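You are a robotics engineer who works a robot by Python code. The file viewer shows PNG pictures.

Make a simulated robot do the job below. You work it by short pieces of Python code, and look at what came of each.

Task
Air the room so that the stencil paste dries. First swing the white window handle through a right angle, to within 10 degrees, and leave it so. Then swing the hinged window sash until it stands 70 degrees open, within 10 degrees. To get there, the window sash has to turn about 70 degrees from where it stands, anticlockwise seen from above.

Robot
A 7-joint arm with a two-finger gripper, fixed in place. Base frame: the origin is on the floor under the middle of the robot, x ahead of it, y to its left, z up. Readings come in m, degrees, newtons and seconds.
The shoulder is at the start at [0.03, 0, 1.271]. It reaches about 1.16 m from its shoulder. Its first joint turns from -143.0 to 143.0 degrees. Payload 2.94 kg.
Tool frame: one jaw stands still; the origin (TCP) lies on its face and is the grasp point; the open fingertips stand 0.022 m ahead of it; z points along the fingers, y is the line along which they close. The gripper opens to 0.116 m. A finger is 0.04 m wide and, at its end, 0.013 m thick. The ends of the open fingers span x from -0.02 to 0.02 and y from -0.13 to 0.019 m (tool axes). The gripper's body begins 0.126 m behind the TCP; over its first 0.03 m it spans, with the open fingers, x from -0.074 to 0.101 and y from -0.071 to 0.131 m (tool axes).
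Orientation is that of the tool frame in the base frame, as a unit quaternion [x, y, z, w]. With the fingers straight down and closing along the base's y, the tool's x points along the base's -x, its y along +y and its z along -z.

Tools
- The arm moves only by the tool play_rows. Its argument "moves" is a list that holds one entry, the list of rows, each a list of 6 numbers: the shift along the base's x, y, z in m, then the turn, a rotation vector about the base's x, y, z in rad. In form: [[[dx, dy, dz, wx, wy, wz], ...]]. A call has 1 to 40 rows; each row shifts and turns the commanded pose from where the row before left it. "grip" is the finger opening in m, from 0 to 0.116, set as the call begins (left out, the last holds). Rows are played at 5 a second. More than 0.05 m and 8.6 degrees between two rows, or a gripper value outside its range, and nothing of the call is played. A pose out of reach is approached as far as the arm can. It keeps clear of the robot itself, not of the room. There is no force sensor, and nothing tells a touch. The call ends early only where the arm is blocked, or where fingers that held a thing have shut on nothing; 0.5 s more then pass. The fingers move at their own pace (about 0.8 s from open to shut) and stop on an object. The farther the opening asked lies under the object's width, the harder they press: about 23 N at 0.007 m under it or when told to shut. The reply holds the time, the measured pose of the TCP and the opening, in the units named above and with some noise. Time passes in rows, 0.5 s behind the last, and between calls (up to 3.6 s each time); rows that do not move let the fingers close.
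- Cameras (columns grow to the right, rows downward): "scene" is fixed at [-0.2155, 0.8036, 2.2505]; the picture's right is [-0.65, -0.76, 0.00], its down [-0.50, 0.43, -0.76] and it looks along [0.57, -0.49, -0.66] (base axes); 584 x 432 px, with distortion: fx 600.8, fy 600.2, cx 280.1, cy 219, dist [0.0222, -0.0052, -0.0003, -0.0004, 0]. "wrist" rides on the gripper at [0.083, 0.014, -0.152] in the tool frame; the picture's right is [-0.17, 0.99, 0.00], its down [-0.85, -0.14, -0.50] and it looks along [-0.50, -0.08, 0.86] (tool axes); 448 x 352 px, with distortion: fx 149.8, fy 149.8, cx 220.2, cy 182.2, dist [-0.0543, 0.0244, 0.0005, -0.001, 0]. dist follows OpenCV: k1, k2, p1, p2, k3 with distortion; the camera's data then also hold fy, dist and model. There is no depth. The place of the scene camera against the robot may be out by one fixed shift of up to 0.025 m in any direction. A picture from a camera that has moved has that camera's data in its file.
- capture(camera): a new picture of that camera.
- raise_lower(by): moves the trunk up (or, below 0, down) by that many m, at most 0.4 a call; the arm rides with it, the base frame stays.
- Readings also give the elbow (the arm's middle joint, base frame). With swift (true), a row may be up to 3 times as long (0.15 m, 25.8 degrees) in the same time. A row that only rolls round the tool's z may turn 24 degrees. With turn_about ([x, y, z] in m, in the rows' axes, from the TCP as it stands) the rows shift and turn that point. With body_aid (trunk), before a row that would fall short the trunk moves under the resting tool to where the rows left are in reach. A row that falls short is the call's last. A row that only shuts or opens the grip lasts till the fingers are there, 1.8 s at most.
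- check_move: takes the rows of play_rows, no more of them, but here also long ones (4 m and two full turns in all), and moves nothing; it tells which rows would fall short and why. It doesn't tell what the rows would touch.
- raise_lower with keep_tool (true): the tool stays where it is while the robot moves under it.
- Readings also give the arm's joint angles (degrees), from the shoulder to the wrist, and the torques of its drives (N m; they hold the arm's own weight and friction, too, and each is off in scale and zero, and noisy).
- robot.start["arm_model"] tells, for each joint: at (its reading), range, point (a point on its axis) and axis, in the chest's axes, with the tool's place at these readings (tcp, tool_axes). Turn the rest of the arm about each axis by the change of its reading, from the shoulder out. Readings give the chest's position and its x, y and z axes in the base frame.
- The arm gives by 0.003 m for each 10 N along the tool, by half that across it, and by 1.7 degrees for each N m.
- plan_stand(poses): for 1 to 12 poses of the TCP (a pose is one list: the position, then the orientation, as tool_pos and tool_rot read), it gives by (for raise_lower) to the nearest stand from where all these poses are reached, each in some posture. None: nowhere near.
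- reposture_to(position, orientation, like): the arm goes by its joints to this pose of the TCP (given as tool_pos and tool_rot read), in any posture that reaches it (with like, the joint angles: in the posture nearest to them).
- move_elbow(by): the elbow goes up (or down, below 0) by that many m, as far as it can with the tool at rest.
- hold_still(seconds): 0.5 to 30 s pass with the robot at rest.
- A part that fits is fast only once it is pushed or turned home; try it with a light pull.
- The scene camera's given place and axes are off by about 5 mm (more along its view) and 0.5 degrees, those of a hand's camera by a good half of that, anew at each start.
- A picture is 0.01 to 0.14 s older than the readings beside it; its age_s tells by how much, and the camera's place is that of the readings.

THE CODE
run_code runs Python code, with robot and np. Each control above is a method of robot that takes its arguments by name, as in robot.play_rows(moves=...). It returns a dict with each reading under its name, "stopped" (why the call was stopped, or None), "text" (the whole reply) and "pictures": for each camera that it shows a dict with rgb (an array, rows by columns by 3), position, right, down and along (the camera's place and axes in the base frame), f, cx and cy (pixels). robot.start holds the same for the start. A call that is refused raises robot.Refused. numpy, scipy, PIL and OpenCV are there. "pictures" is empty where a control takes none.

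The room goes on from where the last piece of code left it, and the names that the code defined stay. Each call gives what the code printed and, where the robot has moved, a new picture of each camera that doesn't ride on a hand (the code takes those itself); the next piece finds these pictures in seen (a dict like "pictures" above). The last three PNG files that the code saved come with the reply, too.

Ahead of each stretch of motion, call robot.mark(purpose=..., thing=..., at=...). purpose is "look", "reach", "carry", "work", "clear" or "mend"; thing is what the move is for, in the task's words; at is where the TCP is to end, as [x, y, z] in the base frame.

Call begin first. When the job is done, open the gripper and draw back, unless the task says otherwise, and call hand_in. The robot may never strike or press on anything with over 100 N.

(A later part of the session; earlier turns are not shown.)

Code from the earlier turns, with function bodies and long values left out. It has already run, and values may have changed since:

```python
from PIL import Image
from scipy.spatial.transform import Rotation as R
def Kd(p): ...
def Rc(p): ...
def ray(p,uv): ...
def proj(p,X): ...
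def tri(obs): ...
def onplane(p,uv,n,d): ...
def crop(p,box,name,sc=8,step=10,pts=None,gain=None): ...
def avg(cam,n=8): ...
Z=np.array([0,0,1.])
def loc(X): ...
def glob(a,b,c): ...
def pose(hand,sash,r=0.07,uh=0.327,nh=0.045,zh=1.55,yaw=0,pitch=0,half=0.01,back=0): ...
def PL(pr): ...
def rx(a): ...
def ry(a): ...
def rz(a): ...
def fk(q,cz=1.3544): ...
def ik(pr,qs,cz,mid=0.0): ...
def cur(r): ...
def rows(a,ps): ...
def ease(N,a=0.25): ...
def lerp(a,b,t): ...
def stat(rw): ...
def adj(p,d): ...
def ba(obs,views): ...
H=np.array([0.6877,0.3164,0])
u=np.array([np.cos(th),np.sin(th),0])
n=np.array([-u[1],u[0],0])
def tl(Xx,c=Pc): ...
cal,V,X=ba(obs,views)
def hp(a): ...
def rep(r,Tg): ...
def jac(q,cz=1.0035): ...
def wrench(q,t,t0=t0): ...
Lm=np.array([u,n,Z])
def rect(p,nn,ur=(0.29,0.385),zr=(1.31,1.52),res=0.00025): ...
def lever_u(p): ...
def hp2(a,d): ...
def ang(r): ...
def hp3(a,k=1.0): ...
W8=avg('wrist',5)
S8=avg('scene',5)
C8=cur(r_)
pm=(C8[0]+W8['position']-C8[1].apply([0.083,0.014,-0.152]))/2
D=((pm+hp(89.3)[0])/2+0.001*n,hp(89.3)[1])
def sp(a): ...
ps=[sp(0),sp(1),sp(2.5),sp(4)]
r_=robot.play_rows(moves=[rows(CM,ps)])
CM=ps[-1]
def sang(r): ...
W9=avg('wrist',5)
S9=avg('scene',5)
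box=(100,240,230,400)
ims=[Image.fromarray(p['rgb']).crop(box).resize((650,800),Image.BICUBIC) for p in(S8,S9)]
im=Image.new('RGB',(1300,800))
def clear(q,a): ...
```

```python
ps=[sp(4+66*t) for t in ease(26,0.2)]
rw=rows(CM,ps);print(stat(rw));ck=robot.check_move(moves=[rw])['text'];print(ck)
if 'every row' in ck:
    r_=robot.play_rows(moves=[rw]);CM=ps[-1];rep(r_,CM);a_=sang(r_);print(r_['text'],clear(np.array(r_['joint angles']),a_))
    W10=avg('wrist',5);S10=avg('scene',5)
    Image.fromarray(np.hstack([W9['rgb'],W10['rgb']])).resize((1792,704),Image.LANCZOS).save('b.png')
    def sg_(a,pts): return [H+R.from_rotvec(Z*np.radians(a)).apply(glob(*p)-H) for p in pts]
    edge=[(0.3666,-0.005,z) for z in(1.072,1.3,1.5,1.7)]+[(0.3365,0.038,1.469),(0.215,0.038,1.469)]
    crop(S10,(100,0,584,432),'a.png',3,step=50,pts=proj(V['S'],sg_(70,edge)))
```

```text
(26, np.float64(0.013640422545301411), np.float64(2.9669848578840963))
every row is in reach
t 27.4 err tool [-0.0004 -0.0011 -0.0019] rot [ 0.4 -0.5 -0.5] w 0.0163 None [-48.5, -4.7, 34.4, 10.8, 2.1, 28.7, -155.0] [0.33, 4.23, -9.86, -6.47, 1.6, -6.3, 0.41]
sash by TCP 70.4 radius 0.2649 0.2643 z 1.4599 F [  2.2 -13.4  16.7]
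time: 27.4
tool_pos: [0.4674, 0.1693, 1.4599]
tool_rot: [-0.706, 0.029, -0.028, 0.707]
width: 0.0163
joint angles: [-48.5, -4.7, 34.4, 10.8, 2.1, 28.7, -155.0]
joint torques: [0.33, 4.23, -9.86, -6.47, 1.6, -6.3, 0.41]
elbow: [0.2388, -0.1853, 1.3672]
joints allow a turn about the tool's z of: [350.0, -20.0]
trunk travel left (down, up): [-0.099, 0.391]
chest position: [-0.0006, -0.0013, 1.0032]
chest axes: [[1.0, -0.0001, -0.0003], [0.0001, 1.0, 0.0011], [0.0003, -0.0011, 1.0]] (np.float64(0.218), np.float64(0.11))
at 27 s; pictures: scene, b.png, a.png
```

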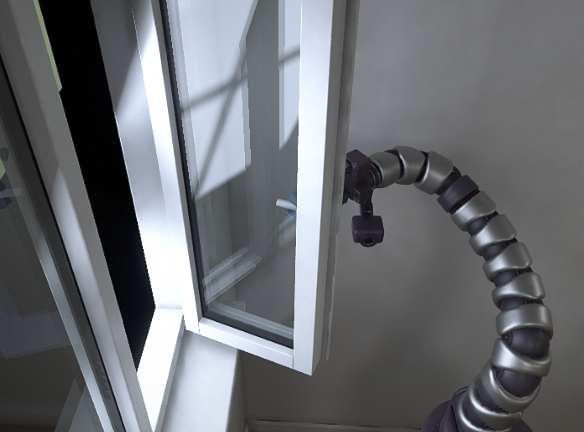

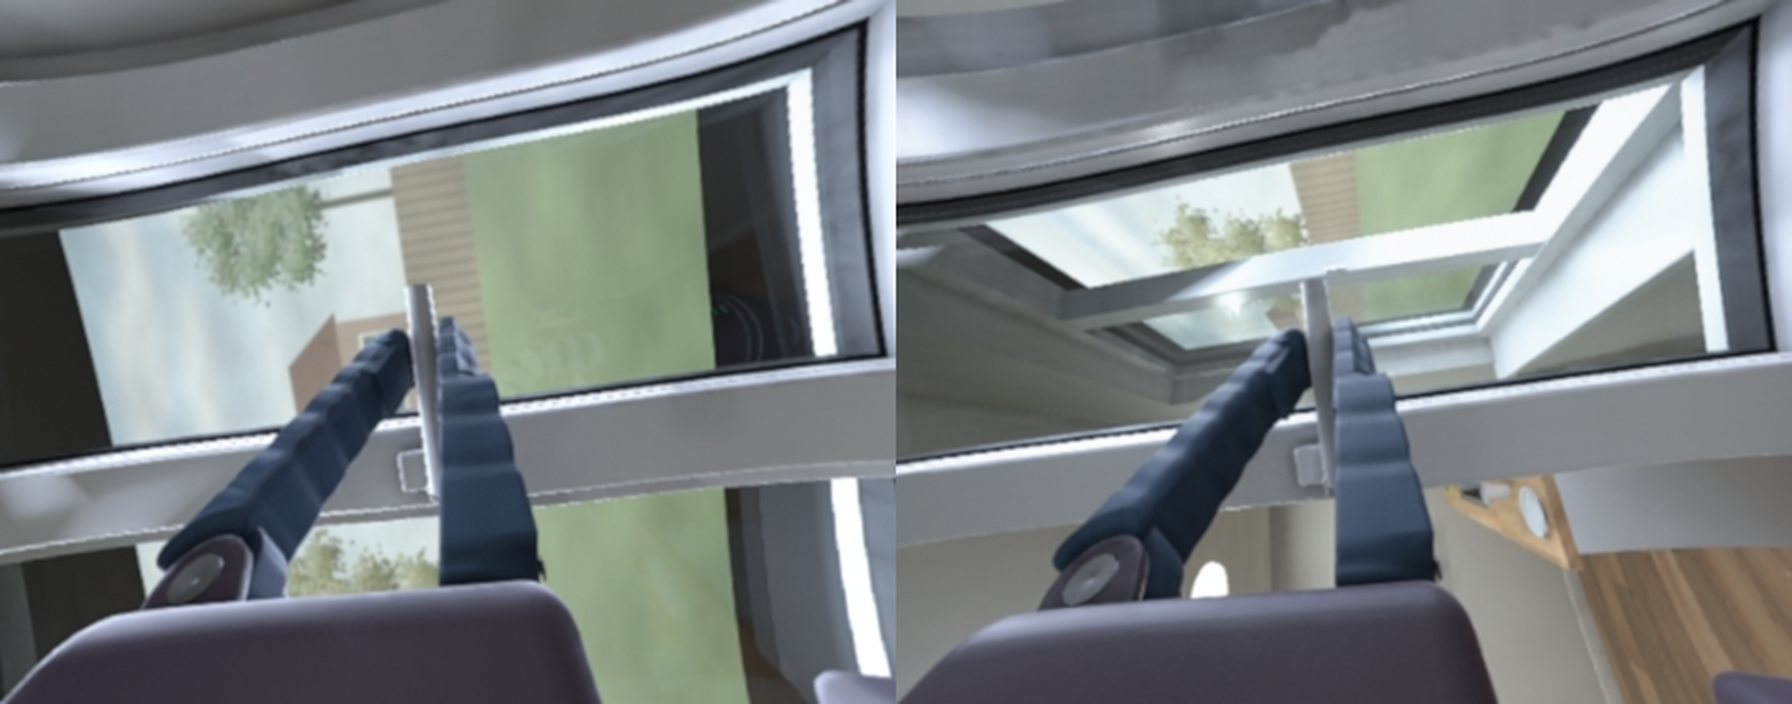

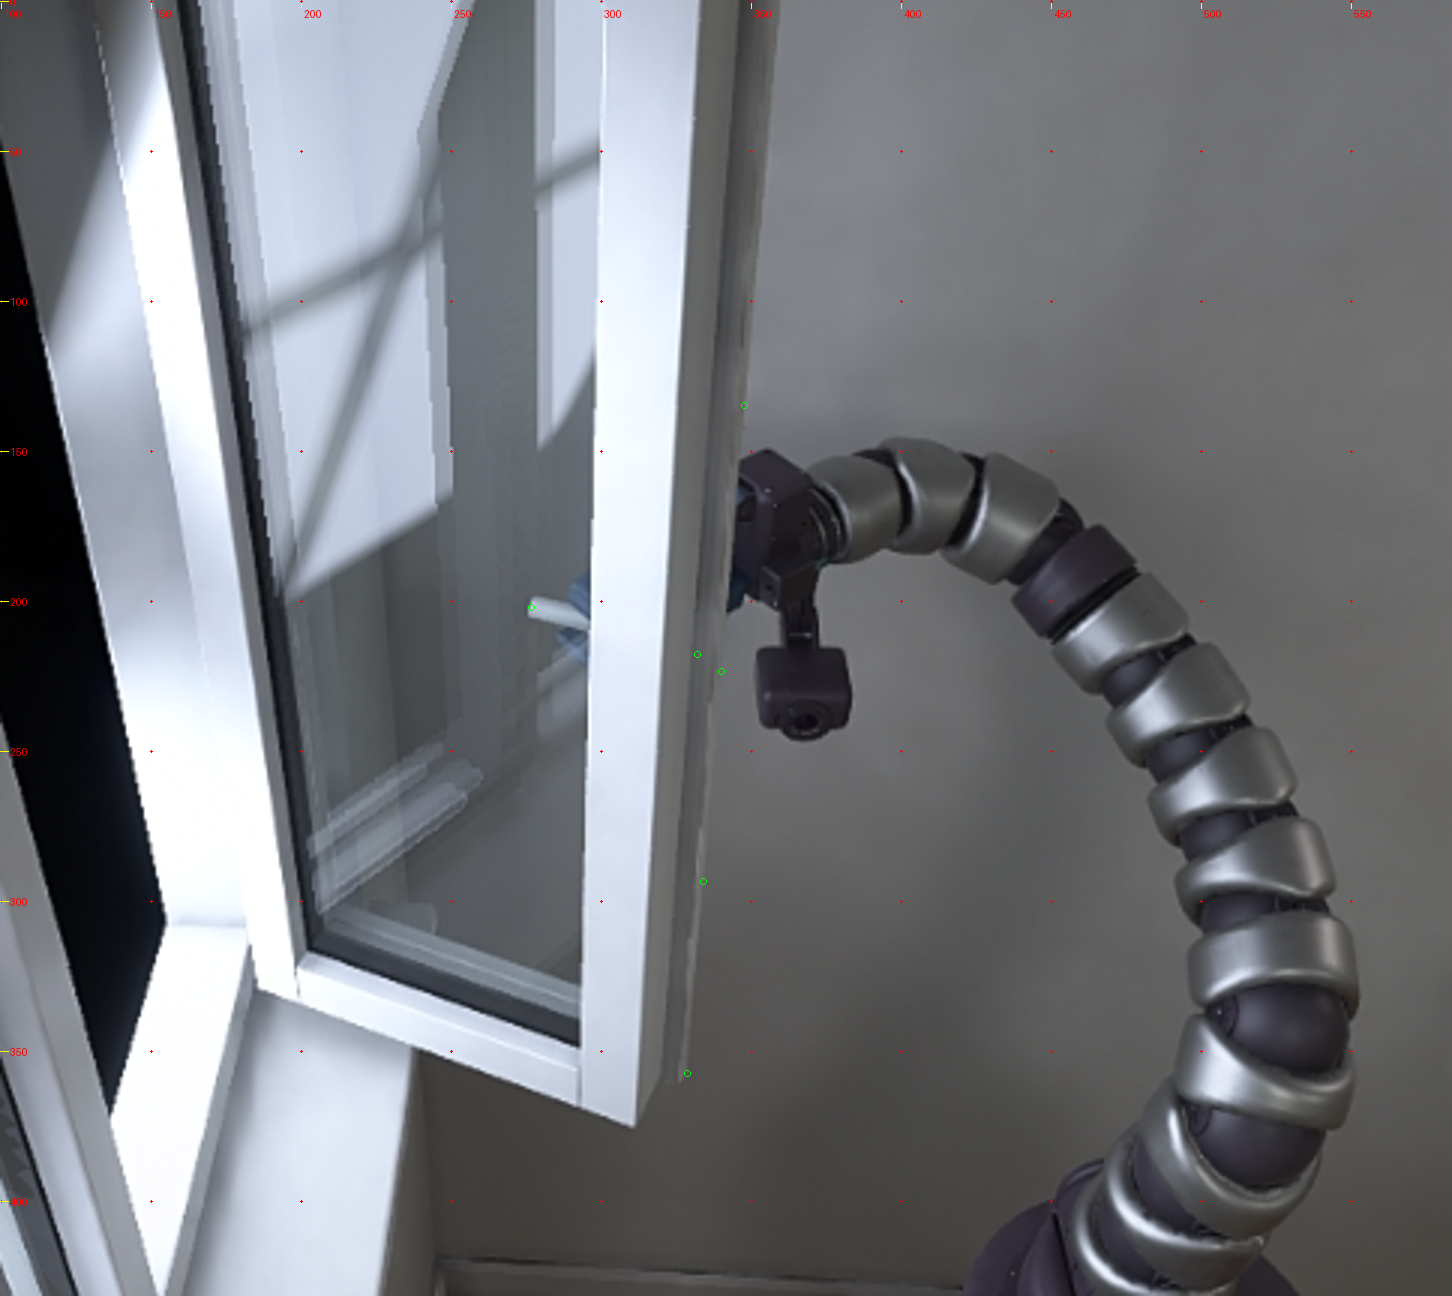

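```python
R70=R.from_rotvec(Z*np.radians(70));su=R70.apply(u);sn=R70.apply(n)
def out(t,yaw,e):
    b1=np.array([0.03,0.06]);b=2*t*(1-t)*b1+t*t*np.array(e)
    return CM[0]+b[0]*su+b[1]*sn-0.008*Z,R.from_rotvec(Z*np.radians(yaw*t))*CM[1]
wq=np.ones(7)
for yaw,e in[(-20,(0.09,0.10)),(-25,(0.10,0.11)),(-25,(0.07,0.115)),(-20,(0.06,0.105))]:
    ps=[CM,(CM[0]-0.002*Z,CM[1]),(CM[0]-0.006*Z,CM[1])]+[out(t,yaw,e) for t in ease(10,0.3)]
    q=np.array(r_['joint angles']);cl=[]
    for p in ps:
        q,er=ik(p,q,1.0035,0.003);cl.append(clear(q,70)[1])
    print(yaw,e,q.round(0),round(er,3),np.array(cl),robot.check_move(moves=[rows(CM,ps)])['text'])
```

```text
-20 (0.09, 0.1) [ -11.   -7.   36.   18.    3.   25. -153.] 0.0 [0.112 0.112 0.112 0.112 0.112 0.113 0.115 0.119 0.124 0.131 0.138 0.142
 0.144] every row is in reach
-25 (0.1, 0.11) [  -4.   -8.   36.   20.    3.   23. -152.] 0.0 [0.112 0.112 0.112 0.112 0.114 0.117 0.123 0.129 0.137 0.146 0.152 0.158
 0.16 ] every row is in reach
-25 (0.07, 0.115) [ -11.   -7.   36.   19.   -0.   22. -151.] 0.0 [0.112 0.112 0.112 0.112 0.114 0.117 0.12  0.125 0.131 0.137 0.141 0.144
 0.145] every row is in reach
-20 (0.06, 0.105) [ -18.   -7.   36.   17.   -1.   24. -152.] 0.0 [0.112 0.112 0.112 0.112 0.111 0.112 0.113 0.115 0.118 0.122 0.126 0.128
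 0.129] every row is in reach
at 27 s; pictures: scene
```

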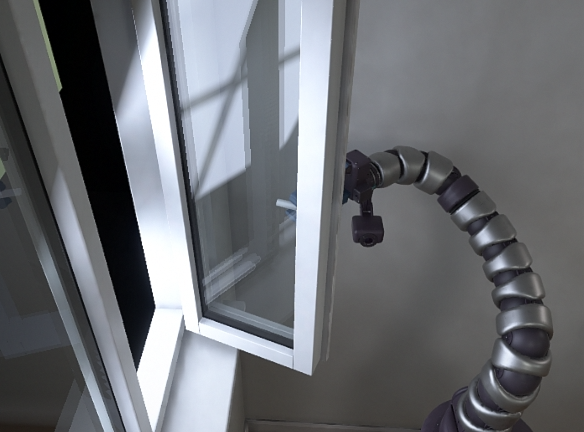

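```python
ps=[CM,CM,(CM[0]-0.002*Z,CM[1]),(CM[0]-0.006*Z,CM[1])]+[out(t,-30,(0.11,0.13)) for t in ease(11,0.3)]
q=np.array(r_['joint angles']);cl=[]
for p in ps:
    q,er=ik(p,q,1.0035,0.003);cl.append(clear(q,70)[1])
rw=rows(CM,ps);ck=robot.check_move(moves=[rw])['text'];print(ck,min(cl),stat(rw))
if 'every row' in ck and min(cl)>0.1:
    robot.mark(purpose='clear',thing='white window handle',at=[float(x) for x in ps[-1][0]])
    r_=robot.play_rows(moves=[rw],grip=0.07);print(r_['text'])
    W11=avg('wrist',5);S11=avg('scene',5)
    lev=[(0.3365,0.038,1.469),(0.275,0.038,1.469),(0.215,0.038,1.469)]
    crop(W11,(0,0,448,352),'b.png',3,step=50,pts=proj(adj(W11,cal[6:]),sg_(70,lev)))
    crop(S11,(100,0,584,432),'a.png',3,step=50,pts=proj(V['S'],sg_(70,edge)))
```

```text
every row is in reach 0.112 (15, np.float64(0.021921221464447378), np.float64(3.473036132685097))
time: 31.9
tool_pos: [0.4233, 0.0086, 1.4477]
tool_rot: [-0.674, 0.217, -0.208, 0.675]
width: 0.0699
joint angles: [9.1, -6.2, 33.2, 21.9, 14.4, 22.6, -158.3]
joint torques: [0.37, -6.36, -5.57, -3.22, 2.51, -0.45, 0.08]
elbow: [0.0357, -0.2324, 1.3791]
joints allow a turn about the tool's z of: [350.0, -20.0]
trunk travel left (down, up): [-0.099, 0.391]
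chest position: [0.0002, -0.0003, 1.0052]
chest axes: [[1.0, 0.0, -0.0006], [0.0, 1.0, 0.0008], [0.0006, -0.0008, 1.0]]
at 32 s; pictures: scene, b.png, a.png
```

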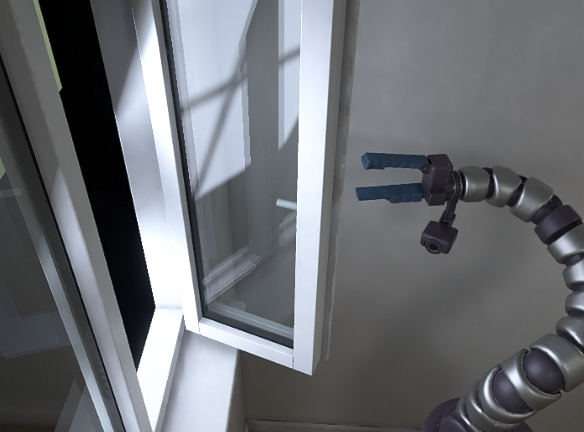

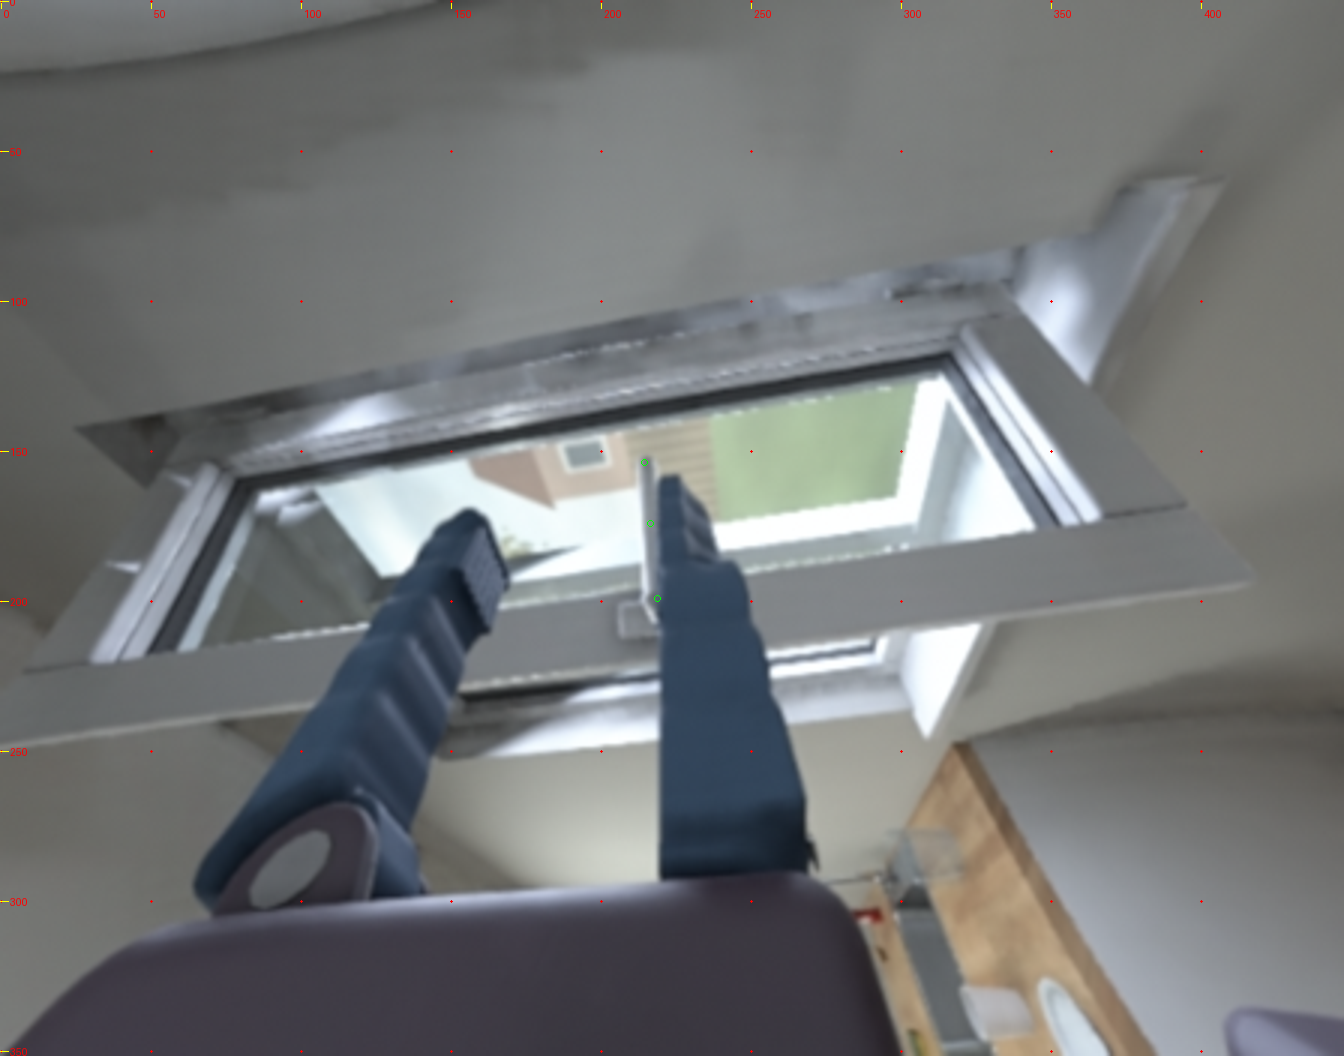

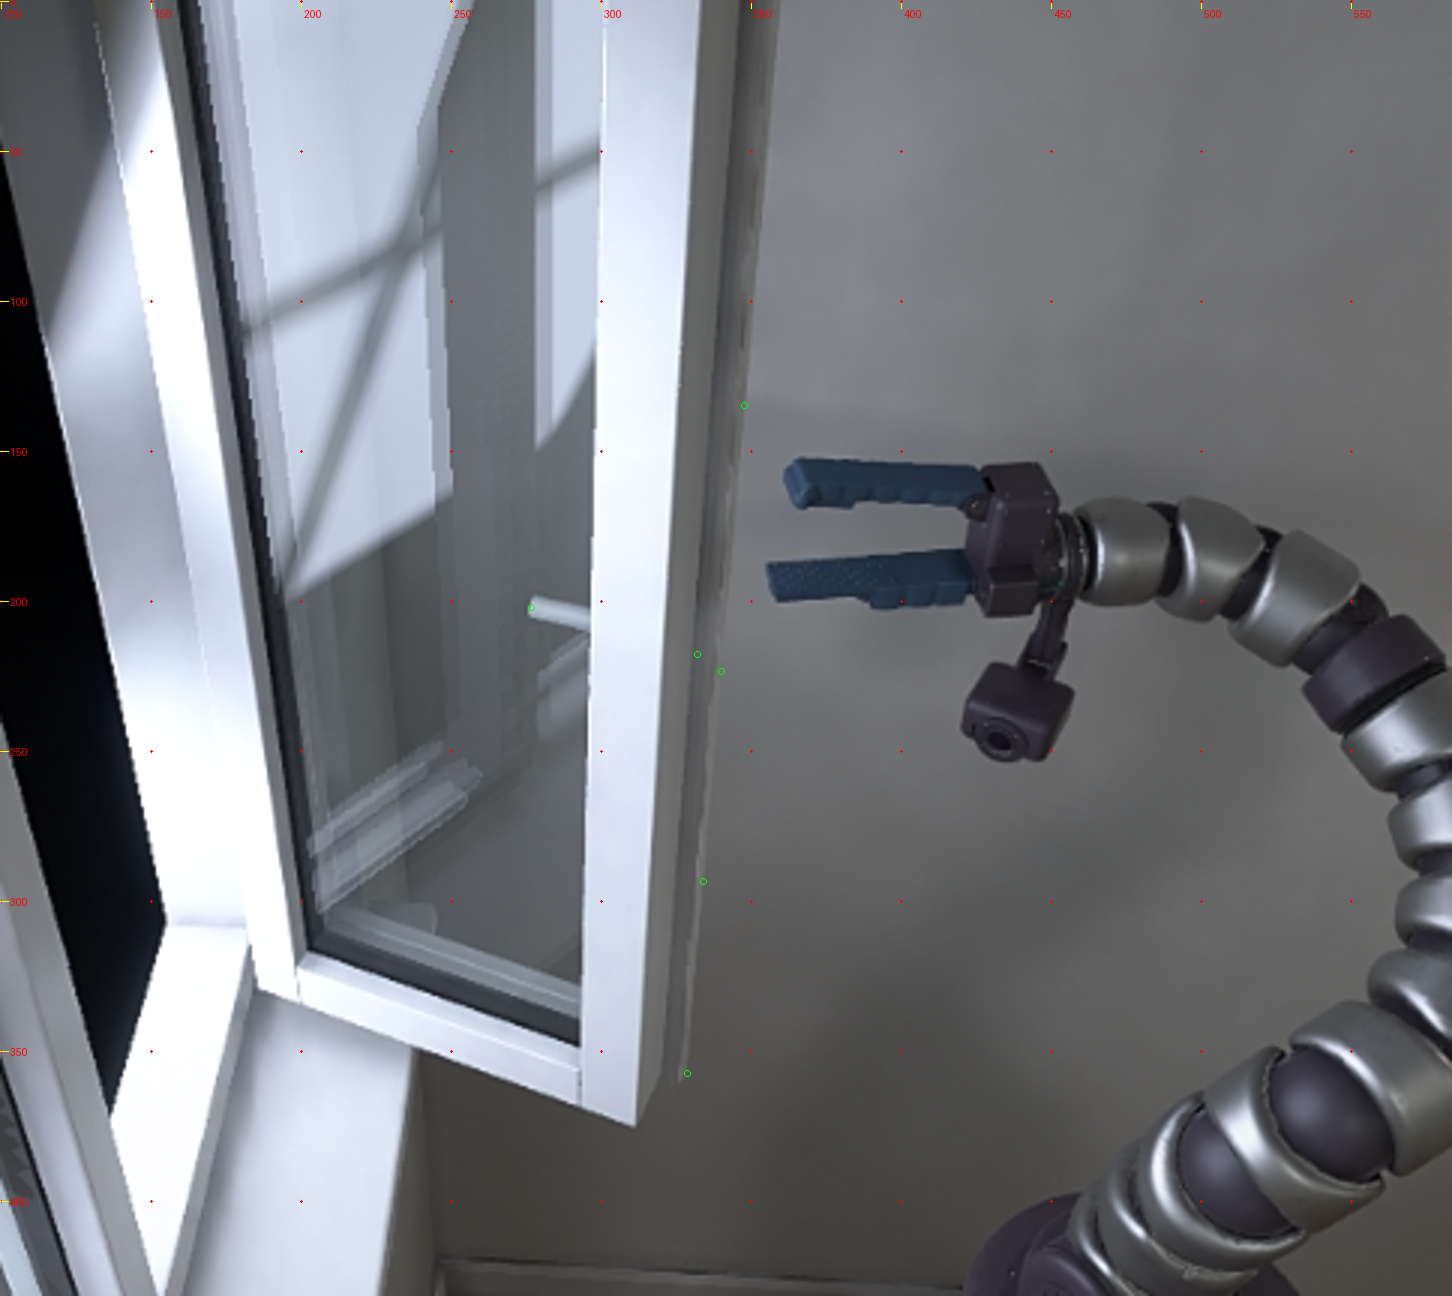

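```python
a,b=[loc(onplane(V['S'],uv,Z,1.08)) for uv in[(185.5,329),(311,375)]]
print('sash by scene',np.degrees(np.arctan2(*(b-a)[[1,0]])))
Vw=adj(W11,cal[6:])
a,b=[loc(onplane(Vw,uv,Z,1.072)) for uv in[(339,104),(417,192)]]
print('sash by wrist',np.degrees(np.arctan2(*(b-a)[[1,0]])))
tip,e=tri([(V['S'],(277,201.7)),(Vw,(215,152.5))]);print(tip,e,'handle',90+np.degrees(np.arcsin((tip[2]-1.469)/0.122)))
print('drift',np.abs(seen['scene']['rgb'][:,:335].astype(float)-S11['rgb'][:,:335]).mean())
```

```text
sash by scene 70.31385473518728
sash by wrist 70.44017912837283
[0.5104 0.1889 1.4671] [0.0, 0.0] handle 89.11535533189853
drift 0.6032407407407407
at 32 s; pictures: none, as the robot has not moved
```

Request:
hand_in()

```text
Handed in.
```

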